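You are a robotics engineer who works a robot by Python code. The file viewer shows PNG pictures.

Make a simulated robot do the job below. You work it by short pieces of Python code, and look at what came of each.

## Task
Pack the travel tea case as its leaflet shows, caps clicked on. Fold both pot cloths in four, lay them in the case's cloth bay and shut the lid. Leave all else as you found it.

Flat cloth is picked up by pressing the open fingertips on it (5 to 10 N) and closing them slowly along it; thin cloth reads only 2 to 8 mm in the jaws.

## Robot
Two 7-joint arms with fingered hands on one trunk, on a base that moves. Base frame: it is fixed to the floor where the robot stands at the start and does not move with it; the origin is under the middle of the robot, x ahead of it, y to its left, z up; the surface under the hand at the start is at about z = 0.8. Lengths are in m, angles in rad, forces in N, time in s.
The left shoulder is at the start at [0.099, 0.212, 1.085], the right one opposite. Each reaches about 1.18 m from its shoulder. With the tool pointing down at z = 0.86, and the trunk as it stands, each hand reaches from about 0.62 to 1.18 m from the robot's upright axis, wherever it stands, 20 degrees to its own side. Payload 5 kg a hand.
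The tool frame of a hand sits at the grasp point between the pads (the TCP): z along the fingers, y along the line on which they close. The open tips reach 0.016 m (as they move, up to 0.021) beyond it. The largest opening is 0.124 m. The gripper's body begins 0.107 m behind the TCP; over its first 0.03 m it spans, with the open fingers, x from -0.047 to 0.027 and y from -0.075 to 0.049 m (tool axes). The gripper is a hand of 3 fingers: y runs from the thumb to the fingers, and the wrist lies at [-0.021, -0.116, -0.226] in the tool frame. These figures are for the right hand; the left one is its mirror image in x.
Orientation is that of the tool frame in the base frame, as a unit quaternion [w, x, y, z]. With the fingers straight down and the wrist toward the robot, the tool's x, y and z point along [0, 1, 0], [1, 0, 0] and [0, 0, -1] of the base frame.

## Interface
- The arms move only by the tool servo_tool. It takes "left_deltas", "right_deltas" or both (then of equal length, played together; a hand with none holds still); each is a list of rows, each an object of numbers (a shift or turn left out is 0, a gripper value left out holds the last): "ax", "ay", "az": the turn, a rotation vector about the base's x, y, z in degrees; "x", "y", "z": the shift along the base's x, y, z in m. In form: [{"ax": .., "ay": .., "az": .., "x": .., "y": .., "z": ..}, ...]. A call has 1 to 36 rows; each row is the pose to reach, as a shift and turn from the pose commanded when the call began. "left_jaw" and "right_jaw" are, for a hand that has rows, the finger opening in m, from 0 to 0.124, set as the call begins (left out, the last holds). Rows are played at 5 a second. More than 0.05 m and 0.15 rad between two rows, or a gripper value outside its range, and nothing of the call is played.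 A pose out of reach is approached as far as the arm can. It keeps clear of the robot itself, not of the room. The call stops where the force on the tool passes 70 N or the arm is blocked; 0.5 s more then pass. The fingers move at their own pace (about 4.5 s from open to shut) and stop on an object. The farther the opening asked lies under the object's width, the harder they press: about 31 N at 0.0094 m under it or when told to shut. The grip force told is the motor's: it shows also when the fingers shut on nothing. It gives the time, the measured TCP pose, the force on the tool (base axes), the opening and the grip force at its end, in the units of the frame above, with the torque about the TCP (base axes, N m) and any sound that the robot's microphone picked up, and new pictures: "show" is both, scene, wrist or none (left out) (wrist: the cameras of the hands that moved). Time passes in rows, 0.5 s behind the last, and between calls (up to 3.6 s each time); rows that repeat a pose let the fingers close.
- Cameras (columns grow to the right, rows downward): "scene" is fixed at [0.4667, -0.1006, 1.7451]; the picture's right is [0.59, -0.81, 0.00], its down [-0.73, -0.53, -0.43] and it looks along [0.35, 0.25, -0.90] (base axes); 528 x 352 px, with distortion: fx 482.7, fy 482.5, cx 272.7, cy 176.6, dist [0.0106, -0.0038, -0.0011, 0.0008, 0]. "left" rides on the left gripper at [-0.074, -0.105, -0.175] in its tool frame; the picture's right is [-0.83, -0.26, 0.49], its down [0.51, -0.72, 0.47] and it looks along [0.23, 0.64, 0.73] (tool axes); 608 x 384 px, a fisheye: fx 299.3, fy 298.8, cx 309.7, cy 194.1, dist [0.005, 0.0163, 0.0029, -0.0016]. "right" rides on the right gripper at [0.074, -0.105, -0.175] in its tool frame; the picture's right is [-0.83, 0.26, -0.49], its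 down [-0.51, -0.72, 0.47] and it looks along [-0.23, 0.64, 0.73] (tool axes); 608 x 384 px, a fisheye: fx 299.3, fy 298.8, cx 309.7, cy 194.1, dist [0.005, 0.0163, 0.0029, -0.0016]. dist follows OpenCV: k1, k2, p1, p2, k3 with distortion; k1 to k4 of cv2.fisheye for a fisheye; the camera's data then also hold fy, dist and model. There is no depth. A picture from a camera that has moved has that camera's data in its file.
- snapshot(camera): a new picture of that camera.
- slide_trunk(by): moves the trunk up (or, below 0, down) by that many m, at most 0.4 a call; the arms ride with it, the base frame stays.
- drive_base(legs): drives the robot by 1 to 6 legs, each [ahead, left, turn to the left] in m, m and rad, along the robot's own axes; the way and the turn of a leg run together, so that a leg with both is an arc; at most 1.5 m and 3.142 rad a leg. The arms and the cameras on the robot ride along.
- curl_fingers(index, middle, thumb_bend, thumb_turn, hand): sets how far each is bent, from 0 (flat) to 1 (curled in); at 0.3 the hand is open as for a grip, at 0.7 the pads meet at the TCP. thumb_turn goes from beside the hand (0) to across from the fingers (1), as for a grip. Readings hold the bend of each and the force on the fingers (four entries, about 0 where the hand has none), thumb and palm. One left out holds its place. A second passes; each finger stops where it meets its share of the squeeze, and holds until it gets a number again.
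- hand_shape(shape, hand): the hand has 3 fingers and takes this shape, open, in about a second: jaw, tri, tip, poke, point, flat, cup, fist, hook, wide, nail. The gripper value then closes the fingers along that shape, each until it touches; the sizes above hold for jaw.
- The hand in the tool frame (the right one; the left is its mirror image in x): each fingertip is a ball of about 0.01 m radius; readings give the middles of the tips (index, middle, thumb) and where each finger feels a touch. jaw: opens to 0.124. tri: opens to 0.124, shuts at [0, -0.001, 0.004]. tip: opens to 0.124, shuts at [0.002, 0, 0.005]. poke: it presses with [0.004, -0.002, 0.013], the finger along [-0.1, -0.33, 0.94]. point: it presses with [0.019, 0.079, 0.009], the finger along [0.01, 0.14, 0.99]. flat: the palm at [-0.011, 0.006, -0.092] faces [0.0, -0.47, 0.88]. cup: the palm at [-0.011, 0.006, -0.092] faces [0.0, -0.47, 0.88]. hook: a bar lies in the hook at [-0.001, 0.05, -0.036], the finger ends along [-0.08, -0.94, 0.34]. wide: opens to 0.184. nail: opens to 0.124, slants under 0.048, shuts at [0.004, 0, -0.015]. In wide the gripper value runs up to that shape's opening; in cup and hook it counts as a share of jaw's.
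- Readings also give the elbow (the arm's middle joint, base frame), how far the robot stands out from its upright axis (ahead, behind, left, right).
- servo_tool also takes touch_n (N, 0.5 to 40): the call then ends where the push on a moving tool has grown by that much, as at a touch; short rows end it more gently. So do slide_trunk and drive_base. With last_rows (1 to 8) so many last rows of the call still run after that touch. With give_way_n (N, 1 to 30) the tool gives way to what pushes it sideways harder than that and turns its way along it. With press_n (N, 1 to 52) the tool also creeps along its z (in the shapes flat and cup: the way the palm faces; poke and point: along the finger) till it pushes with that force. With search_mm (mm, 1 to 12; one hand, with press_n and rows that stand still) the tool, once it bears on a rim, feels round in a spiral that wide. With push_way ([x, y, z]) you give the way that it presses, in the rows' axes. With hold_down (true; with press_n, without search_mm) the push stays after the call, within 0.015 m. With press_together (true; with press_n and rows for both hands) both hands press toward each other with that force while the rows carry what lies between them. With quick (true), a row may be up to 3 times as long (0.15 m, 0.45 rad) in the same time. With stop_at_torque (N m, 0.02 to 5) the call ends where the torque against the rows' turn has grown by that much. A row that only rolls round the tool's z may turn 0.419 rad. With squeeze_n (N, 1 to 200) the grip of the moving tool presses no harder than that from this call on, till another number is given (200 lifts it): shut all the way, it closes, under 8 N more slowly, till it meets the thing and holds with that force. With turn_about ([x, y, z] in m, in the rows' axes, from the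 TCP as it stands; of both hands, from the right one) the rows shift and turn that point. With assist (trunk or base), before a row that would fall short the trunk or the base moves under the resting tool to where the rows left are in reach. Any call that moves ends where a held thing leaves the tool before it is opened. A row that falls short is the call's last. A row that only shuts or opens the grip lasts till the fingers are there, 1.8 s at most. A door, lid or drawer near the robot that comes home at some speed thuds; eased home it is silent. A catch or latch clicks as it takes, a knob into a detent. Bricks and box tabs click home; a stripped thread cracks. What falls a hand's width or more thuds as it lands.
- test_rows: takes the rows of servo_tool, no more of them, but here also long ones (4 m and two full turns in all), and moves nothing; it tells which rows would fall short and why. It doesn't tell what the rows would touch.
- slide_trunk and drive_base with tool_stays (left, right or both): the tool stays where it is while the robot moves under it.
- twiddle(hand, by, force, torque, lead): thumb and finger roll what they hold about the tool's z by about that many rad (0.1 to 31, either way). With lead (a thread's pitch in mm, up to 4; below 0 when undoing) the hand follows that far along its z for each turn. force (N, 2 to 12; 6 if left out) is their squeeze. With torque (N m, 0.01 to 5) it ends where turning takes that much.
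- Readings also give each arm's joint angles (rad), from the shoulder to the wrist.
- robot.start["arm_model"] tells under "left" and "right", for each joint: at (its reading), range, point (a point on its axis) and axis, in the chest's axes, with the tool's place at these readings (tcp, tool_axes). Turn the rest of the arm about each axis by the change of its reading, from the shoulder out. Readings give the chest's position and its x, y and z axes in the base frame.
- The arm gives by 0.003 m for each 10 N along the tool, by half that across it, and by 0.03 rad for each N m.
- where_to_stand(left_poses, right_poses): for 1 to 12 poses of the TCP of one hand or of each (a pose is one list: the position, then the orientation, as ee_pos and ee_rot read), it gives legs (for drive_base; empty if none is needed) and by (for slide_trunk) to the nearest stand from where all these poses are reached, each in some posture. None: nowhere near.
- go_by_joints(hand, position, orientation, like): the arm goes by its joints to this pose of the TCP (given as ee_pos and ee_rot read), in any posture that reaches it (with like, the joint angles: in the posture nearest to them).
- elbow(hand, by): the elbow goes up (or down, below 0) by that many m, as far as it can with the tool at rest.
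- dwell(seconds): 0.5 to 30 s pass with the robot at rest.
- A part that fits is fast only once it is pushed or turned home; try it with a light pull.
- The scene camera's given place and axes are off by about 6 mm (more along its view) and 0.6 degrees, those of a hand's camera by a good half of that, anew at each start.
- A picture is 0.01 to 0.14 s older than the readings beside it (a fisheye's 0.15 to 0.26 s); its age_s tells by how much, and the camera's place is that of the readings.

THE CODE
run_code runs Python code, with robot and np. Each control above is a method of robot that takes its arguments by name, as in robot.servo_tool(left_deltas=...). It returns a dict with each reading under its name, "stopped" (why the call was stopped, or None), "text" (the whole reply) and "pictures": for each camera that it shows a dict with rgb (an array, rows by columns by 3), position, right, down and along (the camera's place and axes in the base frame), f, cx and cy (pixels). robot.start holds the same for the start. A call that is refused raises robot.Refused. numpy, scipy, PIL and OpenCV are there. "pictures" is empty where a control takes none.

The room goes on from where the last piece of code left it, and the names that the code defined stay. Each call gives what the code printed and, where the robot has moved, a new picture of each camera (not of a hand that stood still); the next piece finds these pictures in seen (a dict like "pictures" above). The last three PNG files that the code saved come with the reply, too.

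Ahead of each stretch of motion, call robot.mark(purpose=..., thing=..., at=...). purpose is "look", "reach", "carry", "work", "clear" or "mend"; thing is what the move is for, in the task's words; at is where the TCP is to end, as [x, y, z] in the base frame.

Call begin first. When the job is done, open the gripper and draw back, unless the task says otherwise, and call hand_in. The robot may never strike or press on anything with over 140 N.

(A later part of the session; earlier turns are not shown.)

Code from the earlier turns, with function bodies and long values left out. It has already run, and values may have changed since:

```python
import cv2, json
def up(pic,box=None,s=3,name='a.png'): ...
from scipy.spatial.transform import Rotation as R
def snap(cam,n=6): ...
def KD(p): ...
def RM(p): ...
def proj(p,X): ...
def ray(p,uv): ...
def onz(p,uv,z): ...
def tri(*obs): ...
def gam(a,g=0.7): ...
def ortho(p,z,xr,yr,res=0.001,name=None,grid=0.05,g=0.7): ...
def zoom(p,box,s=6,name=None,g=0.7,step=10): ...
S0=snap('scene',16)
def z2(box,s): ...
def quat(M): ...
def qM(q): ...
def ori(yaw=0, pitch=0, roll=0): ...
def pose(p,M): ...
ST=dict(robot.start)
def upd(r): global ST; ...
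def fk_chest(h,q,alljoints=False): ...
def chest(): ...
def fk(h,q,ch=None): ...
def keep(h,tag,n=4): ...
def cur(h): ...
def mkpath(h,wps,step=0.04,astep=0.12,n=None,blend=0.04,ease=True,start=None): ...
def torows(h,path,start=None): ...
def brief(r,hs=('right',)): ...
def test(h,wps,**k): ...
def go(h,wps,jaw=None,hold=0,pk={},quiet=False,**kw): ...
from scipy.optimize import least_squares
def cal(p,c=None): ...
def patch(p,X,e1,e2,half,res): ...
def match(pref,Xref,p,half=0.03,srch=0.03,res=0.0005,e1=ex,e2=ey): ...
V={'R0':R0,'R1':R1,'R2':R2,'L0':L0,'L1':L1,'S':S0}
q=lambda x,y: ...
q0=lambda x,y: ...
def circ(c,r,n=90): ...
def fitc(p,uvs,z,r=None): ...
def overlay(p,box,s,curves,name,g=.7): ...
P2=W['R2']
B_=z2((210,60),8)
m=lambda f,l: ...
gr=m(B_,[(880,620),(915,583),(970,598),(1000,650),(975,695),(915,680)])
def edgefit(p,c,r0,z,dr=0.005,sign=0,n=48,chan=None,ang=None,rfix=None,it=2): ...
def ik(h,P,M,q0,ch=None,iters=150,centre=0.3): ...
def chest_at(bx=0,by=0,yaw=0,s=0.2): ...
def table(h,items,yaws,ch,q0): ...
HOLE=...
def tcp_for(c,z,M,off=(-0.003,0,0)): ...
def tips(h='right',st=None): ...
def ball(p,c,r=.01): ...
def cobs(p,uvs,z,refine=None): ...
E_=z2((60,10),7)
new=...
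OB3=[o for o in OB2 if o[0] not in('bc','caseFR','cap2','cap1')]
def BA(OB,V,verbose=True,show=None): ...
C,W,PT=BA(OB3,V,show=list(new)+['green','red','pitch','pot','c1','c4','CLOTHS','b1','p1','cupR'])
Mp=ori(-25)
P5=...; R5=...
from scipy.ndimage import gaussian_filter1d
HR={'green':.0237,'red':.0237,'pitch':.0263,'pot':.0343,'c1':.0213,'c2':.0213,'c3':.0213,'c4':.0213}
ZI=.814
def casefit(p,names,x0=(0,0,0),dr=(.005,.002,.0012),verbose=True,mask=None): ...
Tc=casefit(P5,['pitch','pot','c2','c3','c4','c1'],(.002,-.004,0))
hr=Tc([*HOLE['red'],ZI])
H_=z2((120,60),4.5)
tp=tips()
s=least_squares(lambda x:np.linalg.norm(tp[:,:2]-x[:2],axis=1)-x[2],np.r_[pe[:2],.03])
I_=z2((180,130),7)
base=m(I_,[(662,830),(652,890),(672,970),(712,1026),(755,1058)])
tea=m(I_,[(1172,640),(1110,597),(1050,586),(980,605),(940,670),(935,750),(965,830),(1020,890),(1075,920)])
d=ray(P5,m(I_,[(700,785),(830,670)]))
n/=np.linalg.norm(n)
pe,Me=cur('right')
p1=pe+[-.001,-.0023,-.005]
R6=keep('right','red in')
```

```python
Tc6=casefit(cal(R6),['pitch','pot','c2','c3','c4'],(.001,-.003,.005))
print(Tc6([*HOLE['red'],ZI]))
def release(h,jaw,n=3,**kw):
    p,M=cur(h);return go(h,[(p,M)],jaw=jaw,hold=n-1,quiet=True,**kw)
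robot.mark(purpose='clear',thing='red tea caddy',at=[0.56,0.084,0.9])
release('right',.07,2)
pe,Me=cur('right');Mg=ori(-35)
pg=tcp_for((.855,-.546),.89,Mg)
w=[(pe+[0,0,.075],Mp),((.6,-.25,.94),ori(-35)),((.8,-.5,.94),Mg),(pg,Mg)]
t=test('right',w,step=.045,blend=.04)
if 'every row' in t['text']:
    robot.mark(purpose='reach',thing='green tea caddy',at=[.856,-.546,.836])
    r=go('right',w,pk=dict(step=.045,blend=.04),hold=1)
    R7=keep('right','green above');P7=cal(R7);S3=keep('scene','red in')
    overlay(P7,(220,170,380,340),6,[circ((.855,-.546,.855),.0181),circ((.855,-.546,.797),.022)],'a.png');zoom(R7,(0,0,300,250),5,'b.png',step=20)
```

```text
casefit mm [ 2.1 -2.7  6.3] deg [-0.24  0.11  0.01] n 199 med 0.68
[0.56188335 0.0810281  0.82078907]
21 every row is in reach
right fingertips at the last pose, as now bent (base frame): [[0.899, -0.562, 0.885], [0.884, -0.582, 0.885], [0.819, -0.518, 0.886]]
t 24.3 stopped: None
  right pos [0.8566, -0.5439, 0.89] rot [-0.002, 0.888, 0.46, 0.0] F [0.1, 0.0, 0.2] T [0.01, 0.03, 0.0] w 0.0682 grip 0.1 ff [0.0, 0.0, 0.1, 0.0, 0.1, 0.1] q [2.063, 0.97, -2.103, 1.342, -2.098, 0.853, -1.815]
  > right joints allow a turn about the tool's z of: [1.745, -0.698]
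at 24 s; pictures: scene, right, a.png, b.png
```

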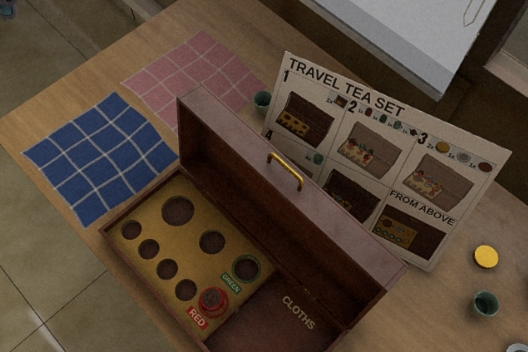

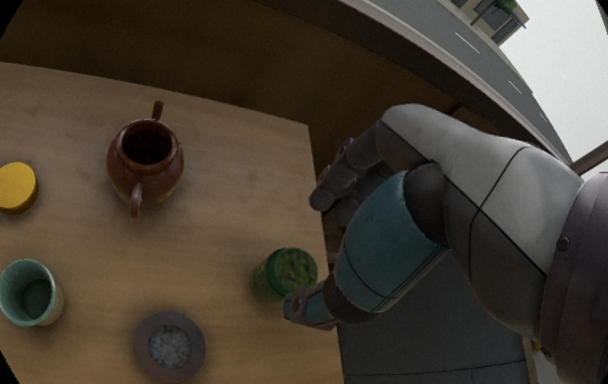

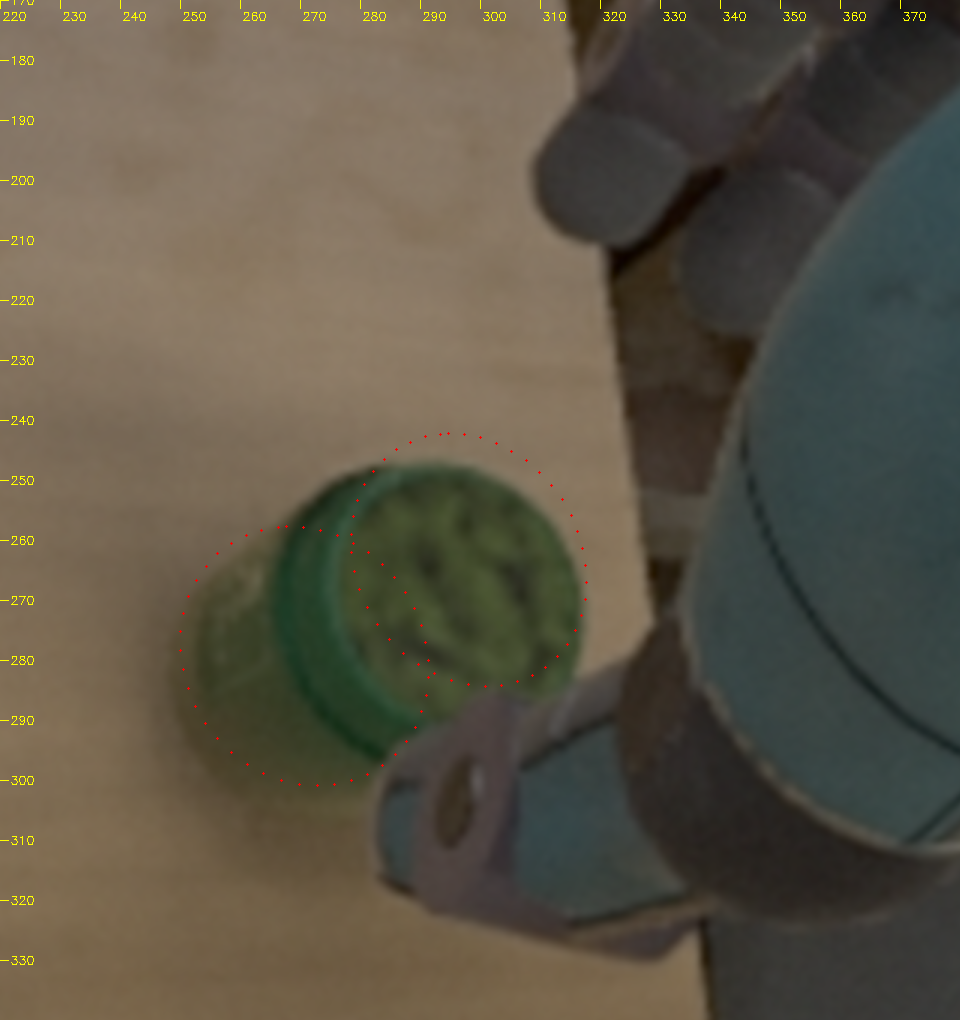

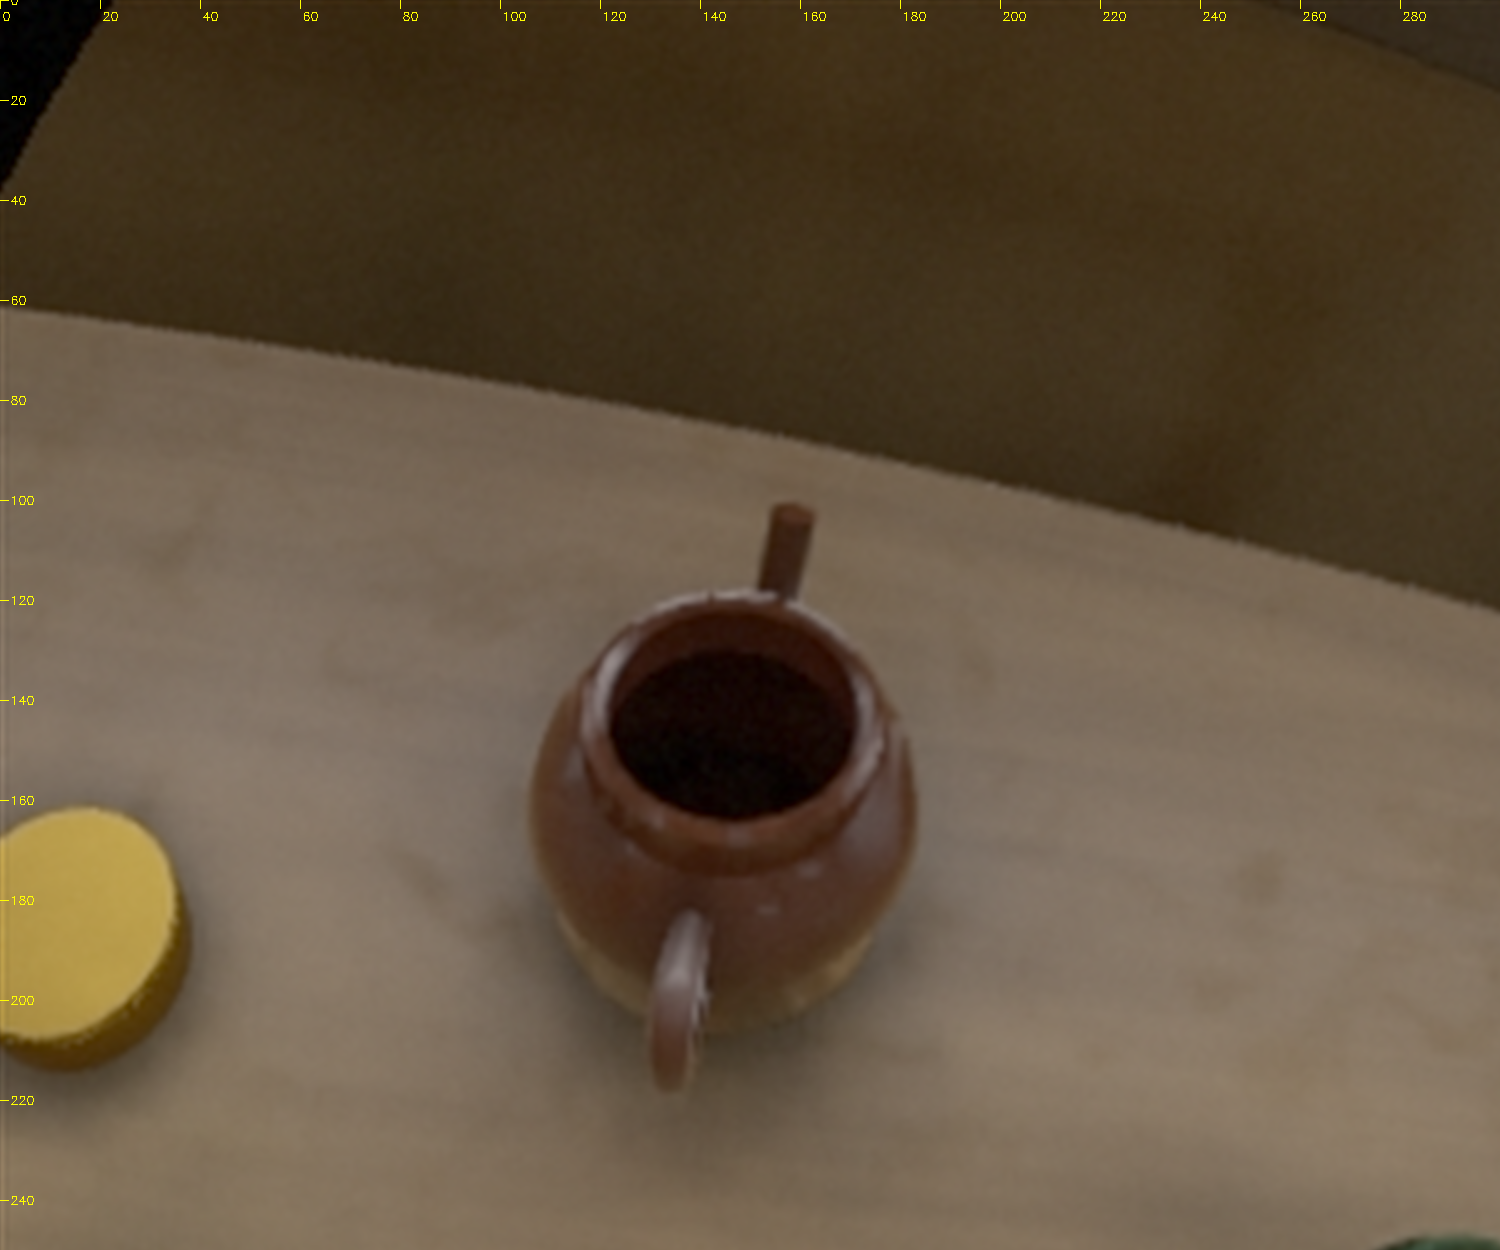

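```python
J_=z2((220,170),6);K_=z2((0,0),5)
rim=m(J_,[(325,570),(345,505),(390,472),(440,462),(510,485),(565,540),(585,610),(575,670),(345,650),(385,705)])
for z in(.852,.855,.858):print(z,fitc(P7,rim,z))
print(fitc(P7,m(J_,[(205,600),(180,660),(195,735),(245,795),(320,822)]),.797,.0215))
gobs=[('R2',cobs(P2,gr,.855)),('R7',cobs(P7,rim,.855))]
V['R7']=R7
potin=m(K_,[(610,730),(640,650),(730,611),(820,640),(857,720),(825,792),(740,820),(650,797)])
new2={'green_top':gobs,
'pot_rim':[('R2',np.array(B_(677,214))),('R1',np.array(z2((260,200),10)(712,308))),('R7',cobs(P7,potin,.855))],
'spout':[('R1',np.array(z2((260,200),10)(762,190))),('R7',np.array(K_(793,512))),('R2',np.array(B_(722,168)))]}
for n,o in new2.items():
    X,_=tri(*[(cal(V[k]),u) for k,u in o]);OB3.append((n,X,o))
c_,r_,e_=edgefit(P7,PT['strainer'],.017,.8076,.005);print('str',c_,r_,e_)
[o for o in OB3 if o[0]=='strainer'][0][2].append(('R7',proj(P7,c_)[0]))
c_,r_,e_=edgefit(P7,PT['cupR'],.0215,.838,.005,sign=1);print('cupC',c_,r_,e_)
c_,r_,e_=fitc(P7,m(K_,[(0,838),(85,807),(150,835),(177,905),(140,1000),(60,1038),(0,1030)]),.808);print('cap1',c_,r_,e_)
[o for o in OB3 if o[0]=='cap1'][0][2].append(('R7',proj(P7,c_)[0]))
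C,W,PT=BA(OB3,V,show=list(new)+list(new2)+['red','cupR'])
print(fitc(W['R7'],potin,PT['pot_rim'][2]))
```

```text
0.852 (array([ 0.8503, -0.5443,  0.852 ]), np.float64(0.0199), np.float64(0.5))
0.855 (array([ 0.8498, -0.5425,  0.855 ]), np.float64(0.0196), np.float64(0.4))
0.858 (array([ 0.8492, -0.5408,  0.858 ]), np.float64(0.0193), np.float64(0.4))
(array([ 0.8493, -0.5443,  0.797 ]), 0.0215, np.float64(0.6))
str [ 0.8106 -0.438   0.8076] 0.0162 0.62
cupC [ 0.8541 -0.3348  0.838 ] 0.0212 0.18
cap1 [ 0.9527 -0.3017  0.808 ] 0.0235 0.9
right [0.25 0.14 0.45] [-3.1  3.  -0.8]
left [-0.14 -0.07 -0.11] [ 1.8 -0.8 -1.4]
scene [-0.24 -0.62 -0.32] [11.7 -1.7 -7. ]
R0 [-0.05  0.06  0.05] [ 0.9  0.6 -0.3]
R1 [ 0.19 -0.03 -0.03] [-2.  -0.1 -0.1]
R2 [-0.13 -0.09 -0.01] [-0.4 -1.2 -1.8]
L0 [-0.1   0.18 -0.12] [ 1.8 -0.4  0. ]
L1 [ 0.05 -0.22  0.07] [-1.   0.1 -0.5]
R3 [0.04 0.14 0.1 ] [-0.6  0.6  0.9]
R7 [0.   0.   0.04] [-0.1 -0.4  0.7]
red [0.5594 0.0833 0.8151] [('S', 0.2), ('R0', 0.1), ('R1', 0.1)]
cupR [ 0.8536 -0.3345  0.8395] [('S', 0.2), ('R0', 0.2), ('R1', 0.9), ('R2', 0.2)]
red_top [ 0.4505 -0.347   0.8556] [('R2', 0.3), ('R3', 0.2)]
strainer [ 0.8111 -0.4383  0.8095] [('R2', 0.3), ('R3', 0.4), ('R1', 0.5), ('R7', 0.1)]
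pitcher [ 0.6567 -0.4038  0.857 ] [('R2', 0.1), ('R3', 0.1)]
knob [ 0.5933 -0.278   0.8232] [('R2', 0.2), ('R3', 0.4), ('R0', 0.5)]
potlid [ 0.5944 -0.2786  0.8041] [('R2', 0.1), ('R3', 0.2), ('R0', 0.3)]
cupB [ 0.494  -0.4961  0.8389] [('R2', 0.3), ('R3', 0.3)]
cap2 [ 0.6236 -0.5307  0.8102] [('R2', 0.2), ('R3', 0.2), ('R0', 0.0)]
cap1 [ 0.952  -0.3029  0.8096] [('S', 0.2), ('R1', 0.2), ('R2', 0.1), ('R7', 0.0)]
green_top [ 0.8501 -0.5418  0.8564] [('R2', 0.1), ('R7', 0.0)]
pot_rim [ 0.9659 -0.4307  0.856 ] [('R2', 0.3), ('R1', 0.7), ('R7', 0.3)]
spout [ 1.0225 -0.4406  0.8448] [('R1', 0.5), ('R7', 0.3), ('R2', 0.5)]
(array([ 0.9657, -0.4309,  0.856 ]), np.float64(0.0214), np.float64(0.6))
at 24 s; pictures: none, as the robot has not moved
```

```python
def grip(h,sq,n=6,**kw):
    p,M=cur(h);r=go(h,[(p,M)],jaw=0.0,hold=n-1,squeeze_n=sq,quiet=True,**kw)
    print('grip w',r[h+'_width'],'force',r[h+'_grip_force'],r[h+'_finger forces'],r.get(h+'_touch'),r[h+'_contact_force'],r['stopped']);return r
def inhand(h='right'):
    tp=np.array(ST[h+'_fingertips']);s=least_squares(lambda x:np.linalg.norm(tp[:,:2]-x[:2],axis=1)-x[2],[0,0,.03]);return s.x
pg=tcp_for((.8497,-.5425),.836,Mg)
r=go('right',[(pg+[0,0,.03],Mg),(pg,Mg)],jaw=0.06,pk=dict(step=.02,blend=.01),quiet=True)
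r=grip('right',12)
print(ST['right_ee_pos'],inhand())
robot.mark(purpose='carry',thing='green tea caddy',at=[0.651,0.073,0.843])
hg=Tc6([*HOLE['green'],ZI]);print(hg)
pp=tcp_for(hg,.868,Mp,(-.0025,0,0))
w=[(pg+[0,0,.095],Mg),((.56,-.22,.94),ori(-35)),((.6,0.0,.93),Mp),(pp+[0,0,.04],Mp),(pp,Mp)]
t=test('right',w,step=.04,blend=.04)
if 'every row' in t['text'] and .03<ST['right_width']<.045:
    r=go('right',w,pk=dict(step=.04,blend=.04),hold=1)
    R8=keep('right','green over hole');P8=cal(R8)
    Tc=casefit(P8,['pitch','pot','c3','c4'],(.001,-.003,.005));print(Tc([*HOLE['green'],ZI]),inhand())
    pe,Me=cur('right');cc=pe+Me@np.r_[inhand()[:2],0];print(cc)
    overlay(P8,(180,130,380,330),7,[Tc(circ((*HOLE[k],ZI),HR[k])) for k in HR],'a.png');
```

```text
grip w 0.0368 force 11.6 [7.0, 3.2, 0.1, 0.1, 10.8, 0.1] [[0.0063, 0.0202, 0.0051], [-0.0118, 0.021, 0.0048], [-0.0023, -0.023, 0.0038]] [0.2, 0.0, -0.2] None
[0.8514, -0.5401, 0.8362] [-0.00350853 -0.00071756  0.0303525 ]
[0.65098543 0.07004567 0.82065928]
25 every row is in reach
right fingertips at the last pose, as now bent (base frame): [[0.681, 0.069, 0.863], [0.67, 0.047, 0.863], [0.624, 0.086, 0.864]]
t 33.7 stopped: None
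  right pos [0.6525, 0.0734, 0.8681] rot [0.001, 0.845, 0.534, 0.001] F [0.2, -0.4, -0.5] T [0.07, 0.01, 0.02] w 0.0368 grip 12.3 ff [8.0, 4.6, 0.0, 0.0, 11.7, 0.0] q [1.96, 0.265, -1.974, 1.874, -2.269, 1.548, -0.942]
  > right_touch: [[0.0058, 0.0194, 0.0049], [-0.0119, 0.0191, 0.0055], [-0.0017, -0.0228, 0.0043]]
  > right joints allow a turn about the tool's z of: [4.538, -1.571]
casefit mm [ 1.  -3.3  5.4] deg [-0.28 -0.29  0.06] n 108 med 0.64
[0.65006129 0.06944449 0.82013209] [-0.00228812 -0.00122828  0.03032934]
[0.65040852 0.07186057 0.86809519]
at 34 s; pictures: scene, right, a.png
```

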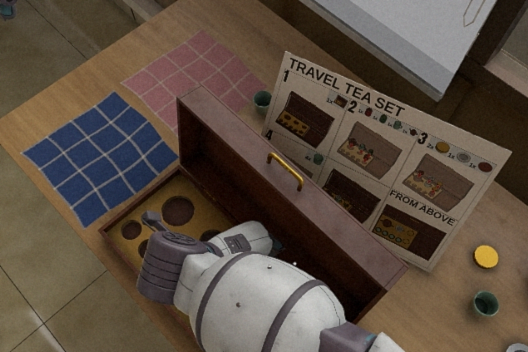

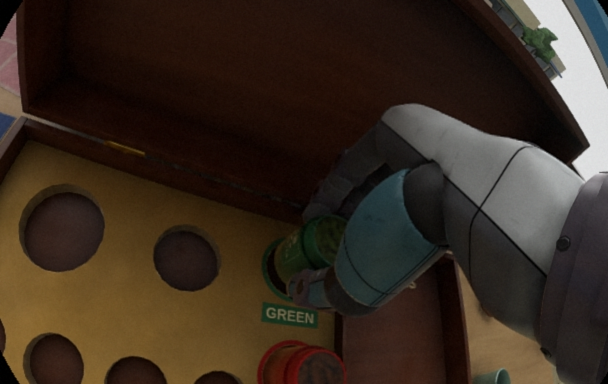

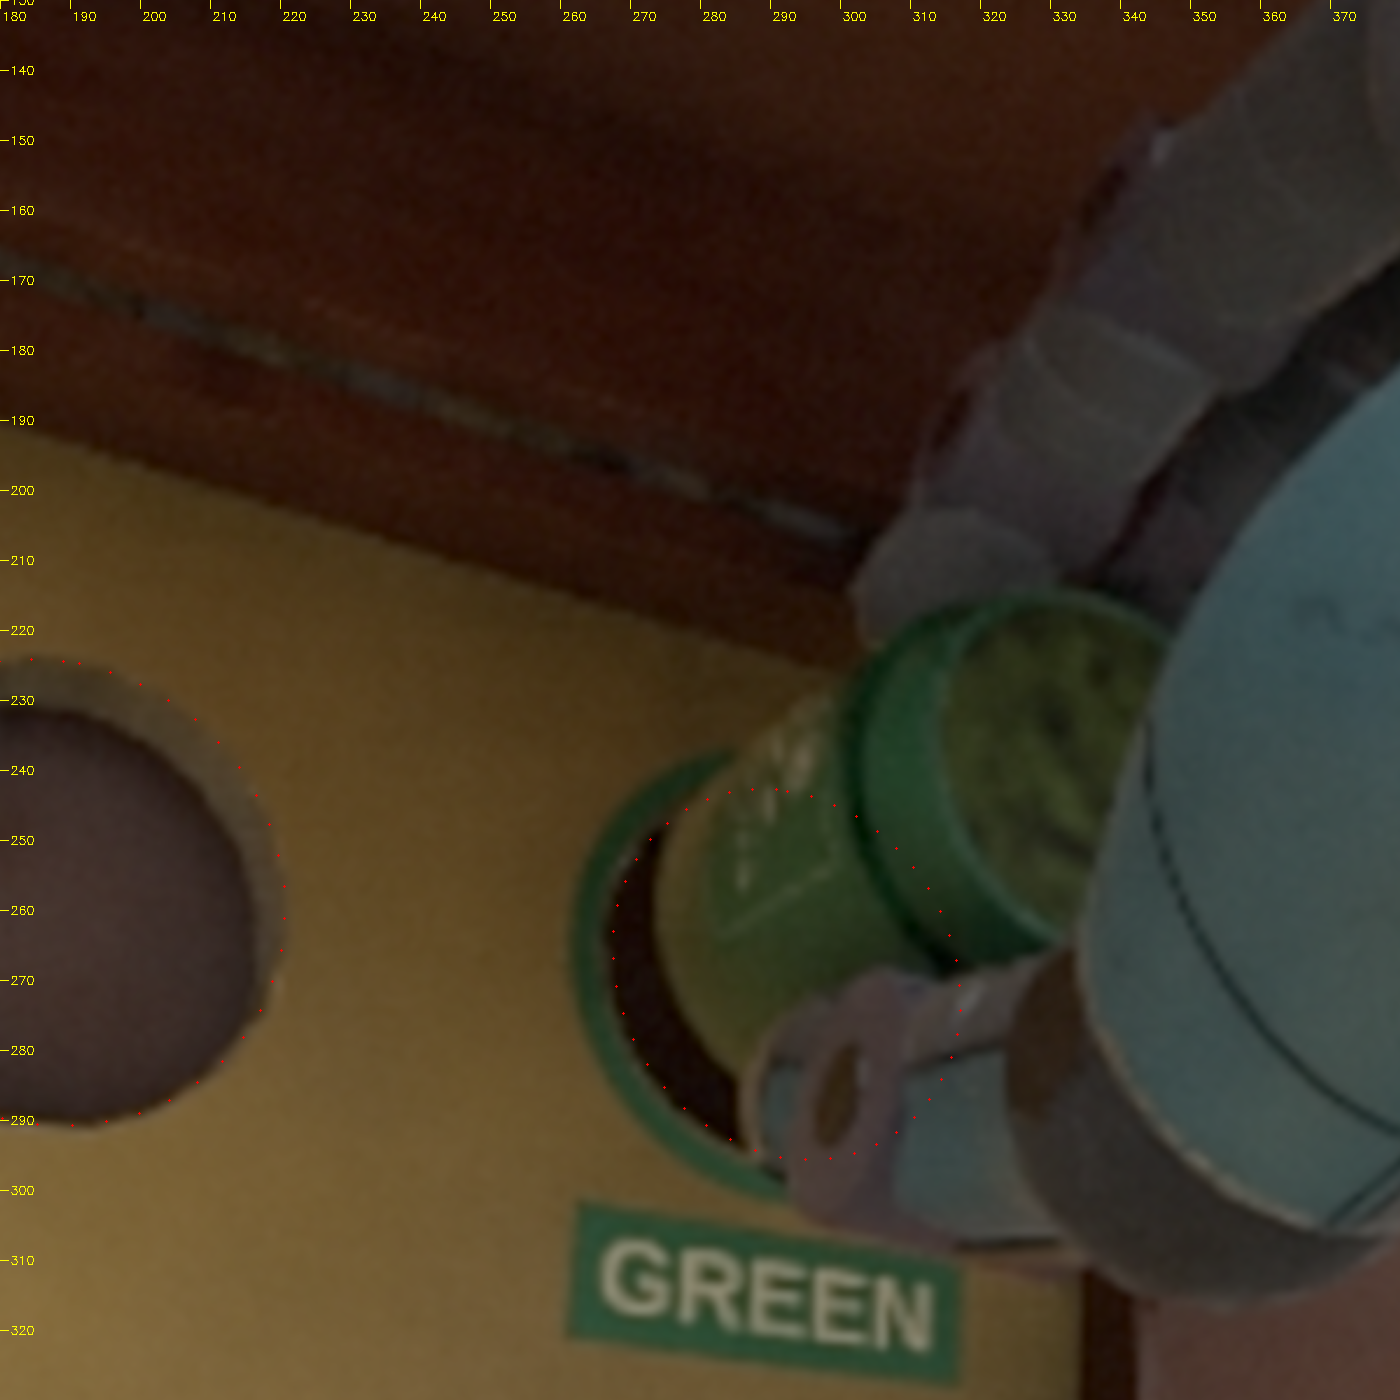

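```python
p1=np.array([.6513,.0722,.863])
r=go('right',[(p1,Mp),((p1[0],p1[1],.838),Mp)],pk=dict(step=.005,blend=0,ease=False),touch_n=4)
R9=keep('right','green in');zoom(R9,(180,130,380,330),5,'a.png');
print('pitcher handle',tri((W['R2'],B_(385,1085)),(W['R3'],E_(962,490))))
```

```text
t 35.7 stopped: stopped in row 7 (right hand): the force on the tool changed by as much as was asked; the commanded pose now lies on the row's line, as far along as the tool got
  right pos [0.6517, 0.0716, 0.8444] rot [0.003, 0.843, 0.538, 0.002] F [-0.5, 0.5, 0.3] T [0.0, -0.08, 0.02] w 0.0371 grip 11.7 ff [9.7, 5.3, 0.0, 0.0, 12.2, 0.0] q [1.932, 0.26, -1.998, 1.859, -2.306, 1.529, -0.934]
  > right_touch: [[0.0059, 0.0207, 0.0049], [-0.0122, 0.02, 0.004], [-0.0009, -0.0239, 0.0044]]
  > right joints allow a turn about the tool's z of: [4.538, -1.571]
  > stopped in row 7 (right hand): the force on the tool changed by as much as was asked; the commanded pose now lies on the row's line, as far along as the tool got
pitcher handle (array([ 0.6431, -0.4398,  0.8464]), [[-0.1, 0.3], [-0.2, -0.4]])
at 36 s; pictures: scene, right, a.png
```

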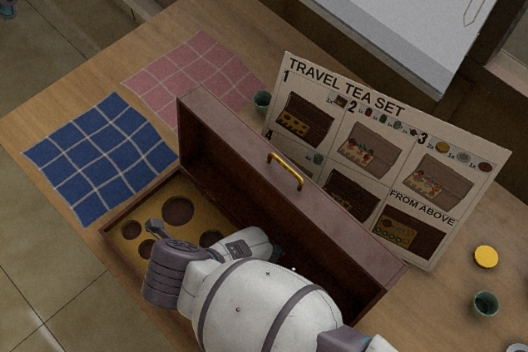

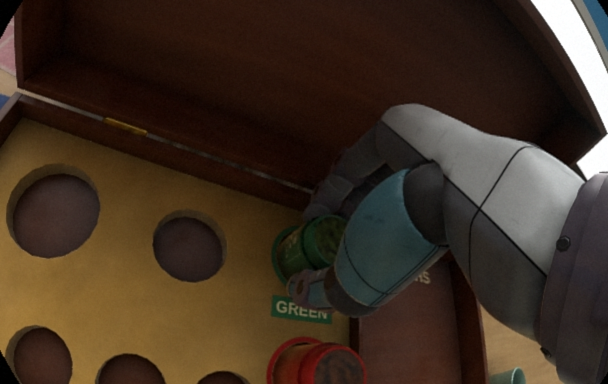

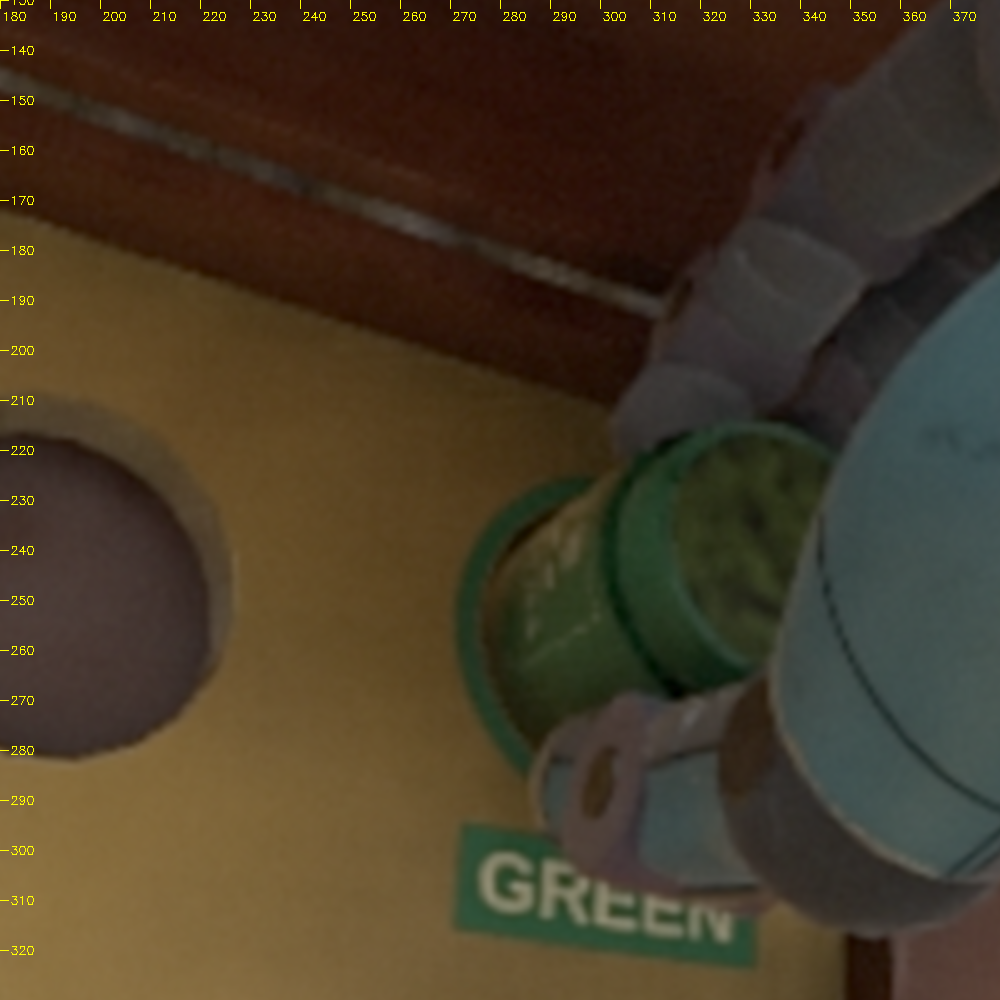

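```python
robot.mark(purpose='clear',thing='green tea caddy',at=[0.64,0.07,0.91])
release('right',.056,2)
pe,Me=cur('right');Mg=ori(-32)
pg=tcp_for((.6567,-.4038),.89,Mg)
w=[(pe+[0,0,.065],Mp),((.57,-.12,.925),ori(-28)),((.59,-.27,.925),Mg),(pg+[0,0,.03],Mg),(pg,Mg)]
t=test('right',w,step=.045,blend=.04)
if 'every row' in t['text']:
    robot.mark(purpose='reach',thing='pitcher',at=[.658,-.401,.84])
    r=go('right',w,pk=dict(step=.045,blend=.03),hold=1)
    R10=keep('right','pitcher above');P10=cal(R10);S3=keep('scene','green in')
    print(edgefit(P10,(.6567,-.4038),.0215,.857,.004,sign=1,ang=(-90,130)))
    overlay(P10,(220,170,380,340),6,[circ((.6567,-.4038,.857),.0215),circ((.6567,-.4038,.797),.025)],'a.png');
```

```text
16 every row is in reach
right fingertips at the last pose, as now bent (base frame): [[0.697, -0.417, 0.884], [0.685, -0.437, 0.884], [0.626, -0.382, 0.885]]
t 41.9 stopped: None
  right pos [0.6585, -0.4022, 0.8882] rot [-0.001, 0.875, 0.485, -0.003] F [0.0, -0.4, -0.6] T [0.07, 0.01, 0.02] w 0.056 grip 0.1 ff [0.0, 0.1, 0.0, 0.0, 0.0, 0.0] q [2.149, 1.187, -2.175, 2.053, -2.426, 1.162, -1.414]
  > right joints allow a turn about the tool's z of: [5.061, -1.047]
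(array([ 0.6566, -0.4019,  0.857 ]), 0.0222, 0.31)
at 42 s; pictures: scene, right, a.png
```

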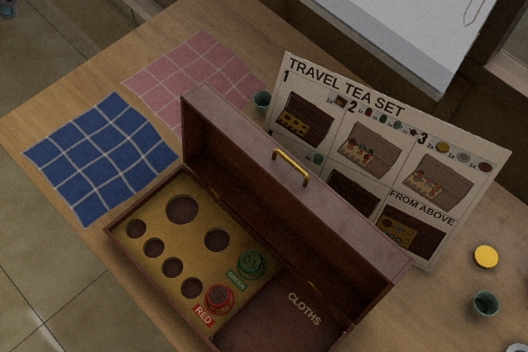

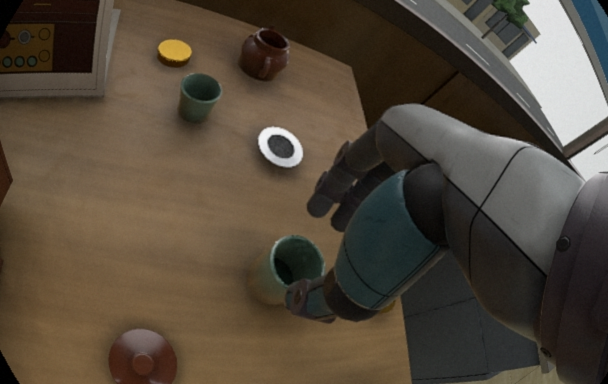

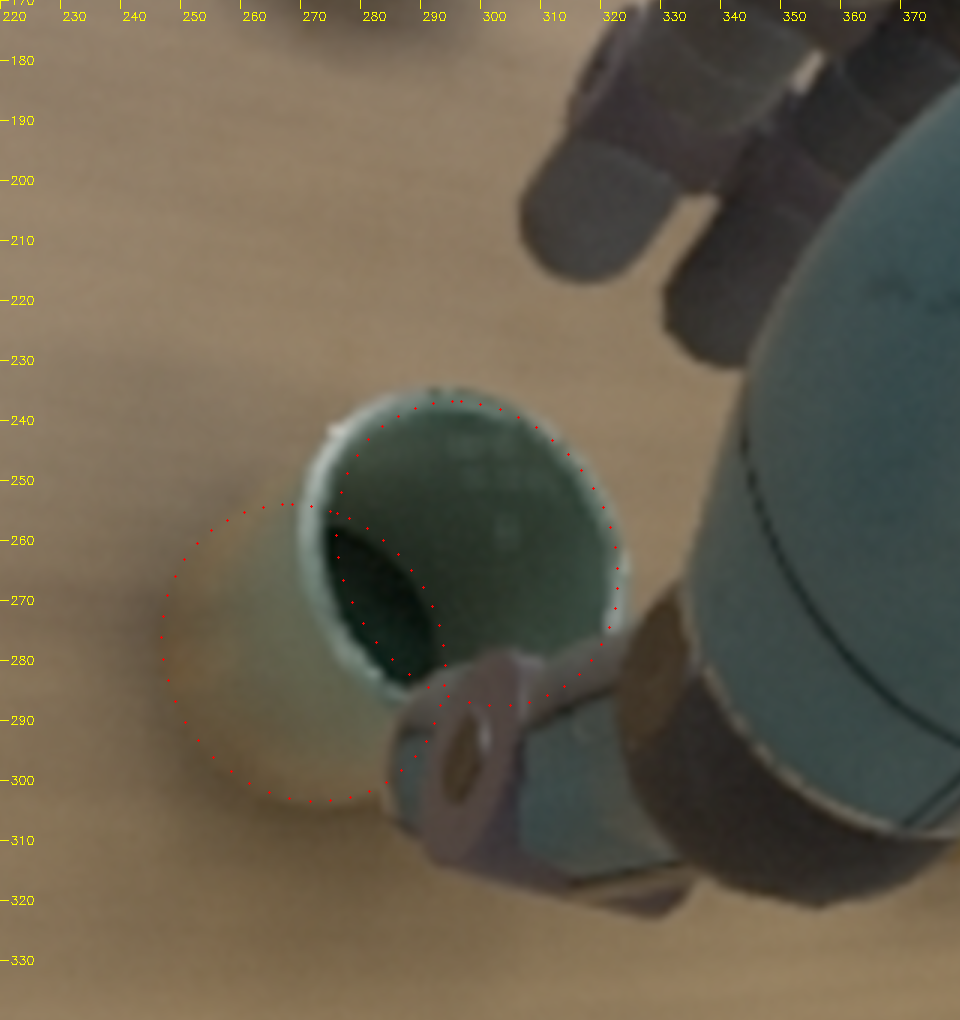

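```python
PS3=cal(S3);PS0=cal(S0)
zoom(S3,(90,70,430,352),4,'a.png',step=20)
for nm in('pot','pitch','c1','c2','c3','c4'):
    a0=edgefit(PS0,HOLE[nm],HR[nm],.815,.003)[0];a1=edgefit(PS3,a0+[.011,-.002,0],HR[nm],.815,.006,it=3,sign=1)
    print(nm,a0,a1,((a1[0]-a0)*1000).round(1))
ortho(cal(R9),.836,(.55,.8),(-.05,.4),.0004,'b.png',.025,g=.5)
print(ST['right_elbow'],fk('right',[1.932, 0.26, -1.998, 1.859, -2.306, 1.529, -0.934])[2])
```

```text
pot [0.6638 0.2628 0.815 ] (array([0.6719, 0.2582, 0.815 ]), 0.0343, 0.25) [ 8.1 -4.6  0. ]
pitch [0.6528 0.1622 0.815 ] (array([0.6625, 0.1577, 0.815 ]), 0.0264, 0.21) [ 9.7 -4.5  0. ]
c1 [0.5761 0.3124 0.815 ] (array([0.5834, 0.3064, 0.815 ]), 0.0214, 0.16) [ 7.3 -6.   0. ]
c2 [0.5663 0.2557 0.815 ] (array([0.5747, 0.2499, 0.815 ]), 0.0214, 0.15) [ 8.4 -5.8  0. ]
c3 [0.5568 0.199  0.815 ] (array([0.5659, 0.193 , 0.815 ]), 0.0213, 0.15) [ 9.1 -6.   0. ]
c4 [0.5472 0.1423 0.815 ] (array([0.5571, 0.136 , 0.815 ]), 0.0214, 0.17) [ 9.9 -6.3  0. ]
[0.267, -0.6439, 1.3] [[ 0.060104   -0.1281      1.2836592 ]
 [ 0.060104   -0.2118      1.28365083]
 [ 0.1986745  -0.24870605  1.27791483]
 [ 0.5297851  -0.30321163  1.24950877]
 [ 0.55588291 -0.17360265  1.18802475]
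 [ 0.53590777  0.1015526   1.06947706]
 [ 0.56627553  0.08743312  1.02586232]]
at 42 s; pictures: a.png, b.png
```

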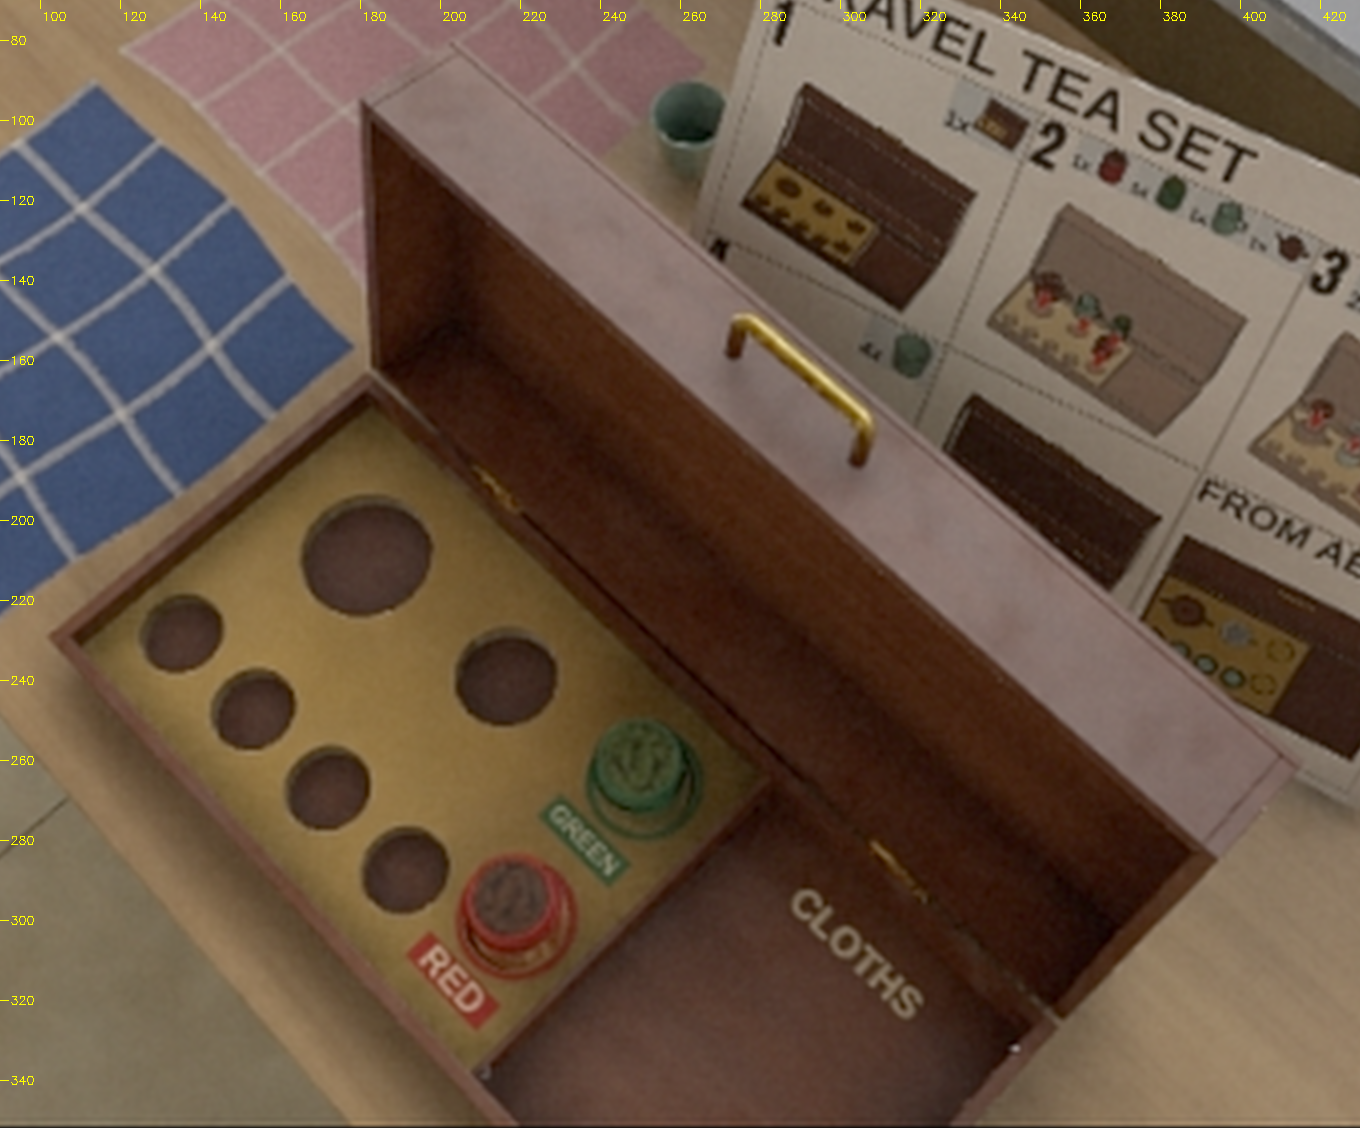

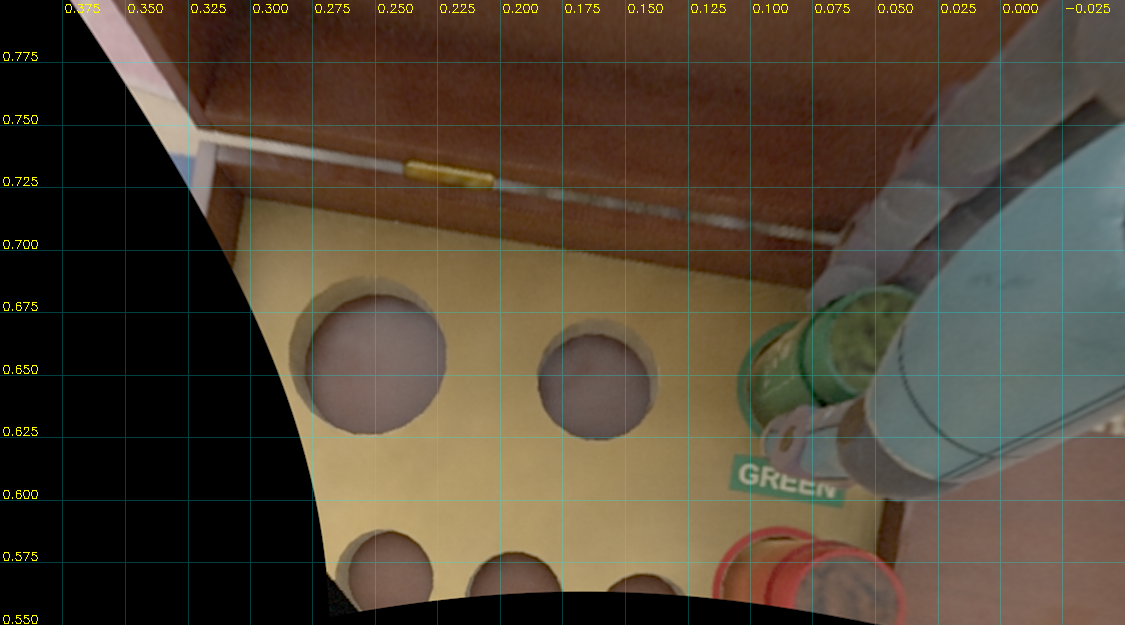

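```python
zoom(R6,(40,0,260,110),6,'a.png',g=.5);zoom(R9,(0,70,220,200),6,'b.png',g=.5);zoom(R5,(40,20,260,130),6,'c.png',g=.5);
```

```text
at 42 s; pictures: a.png, b.png, c.png
```

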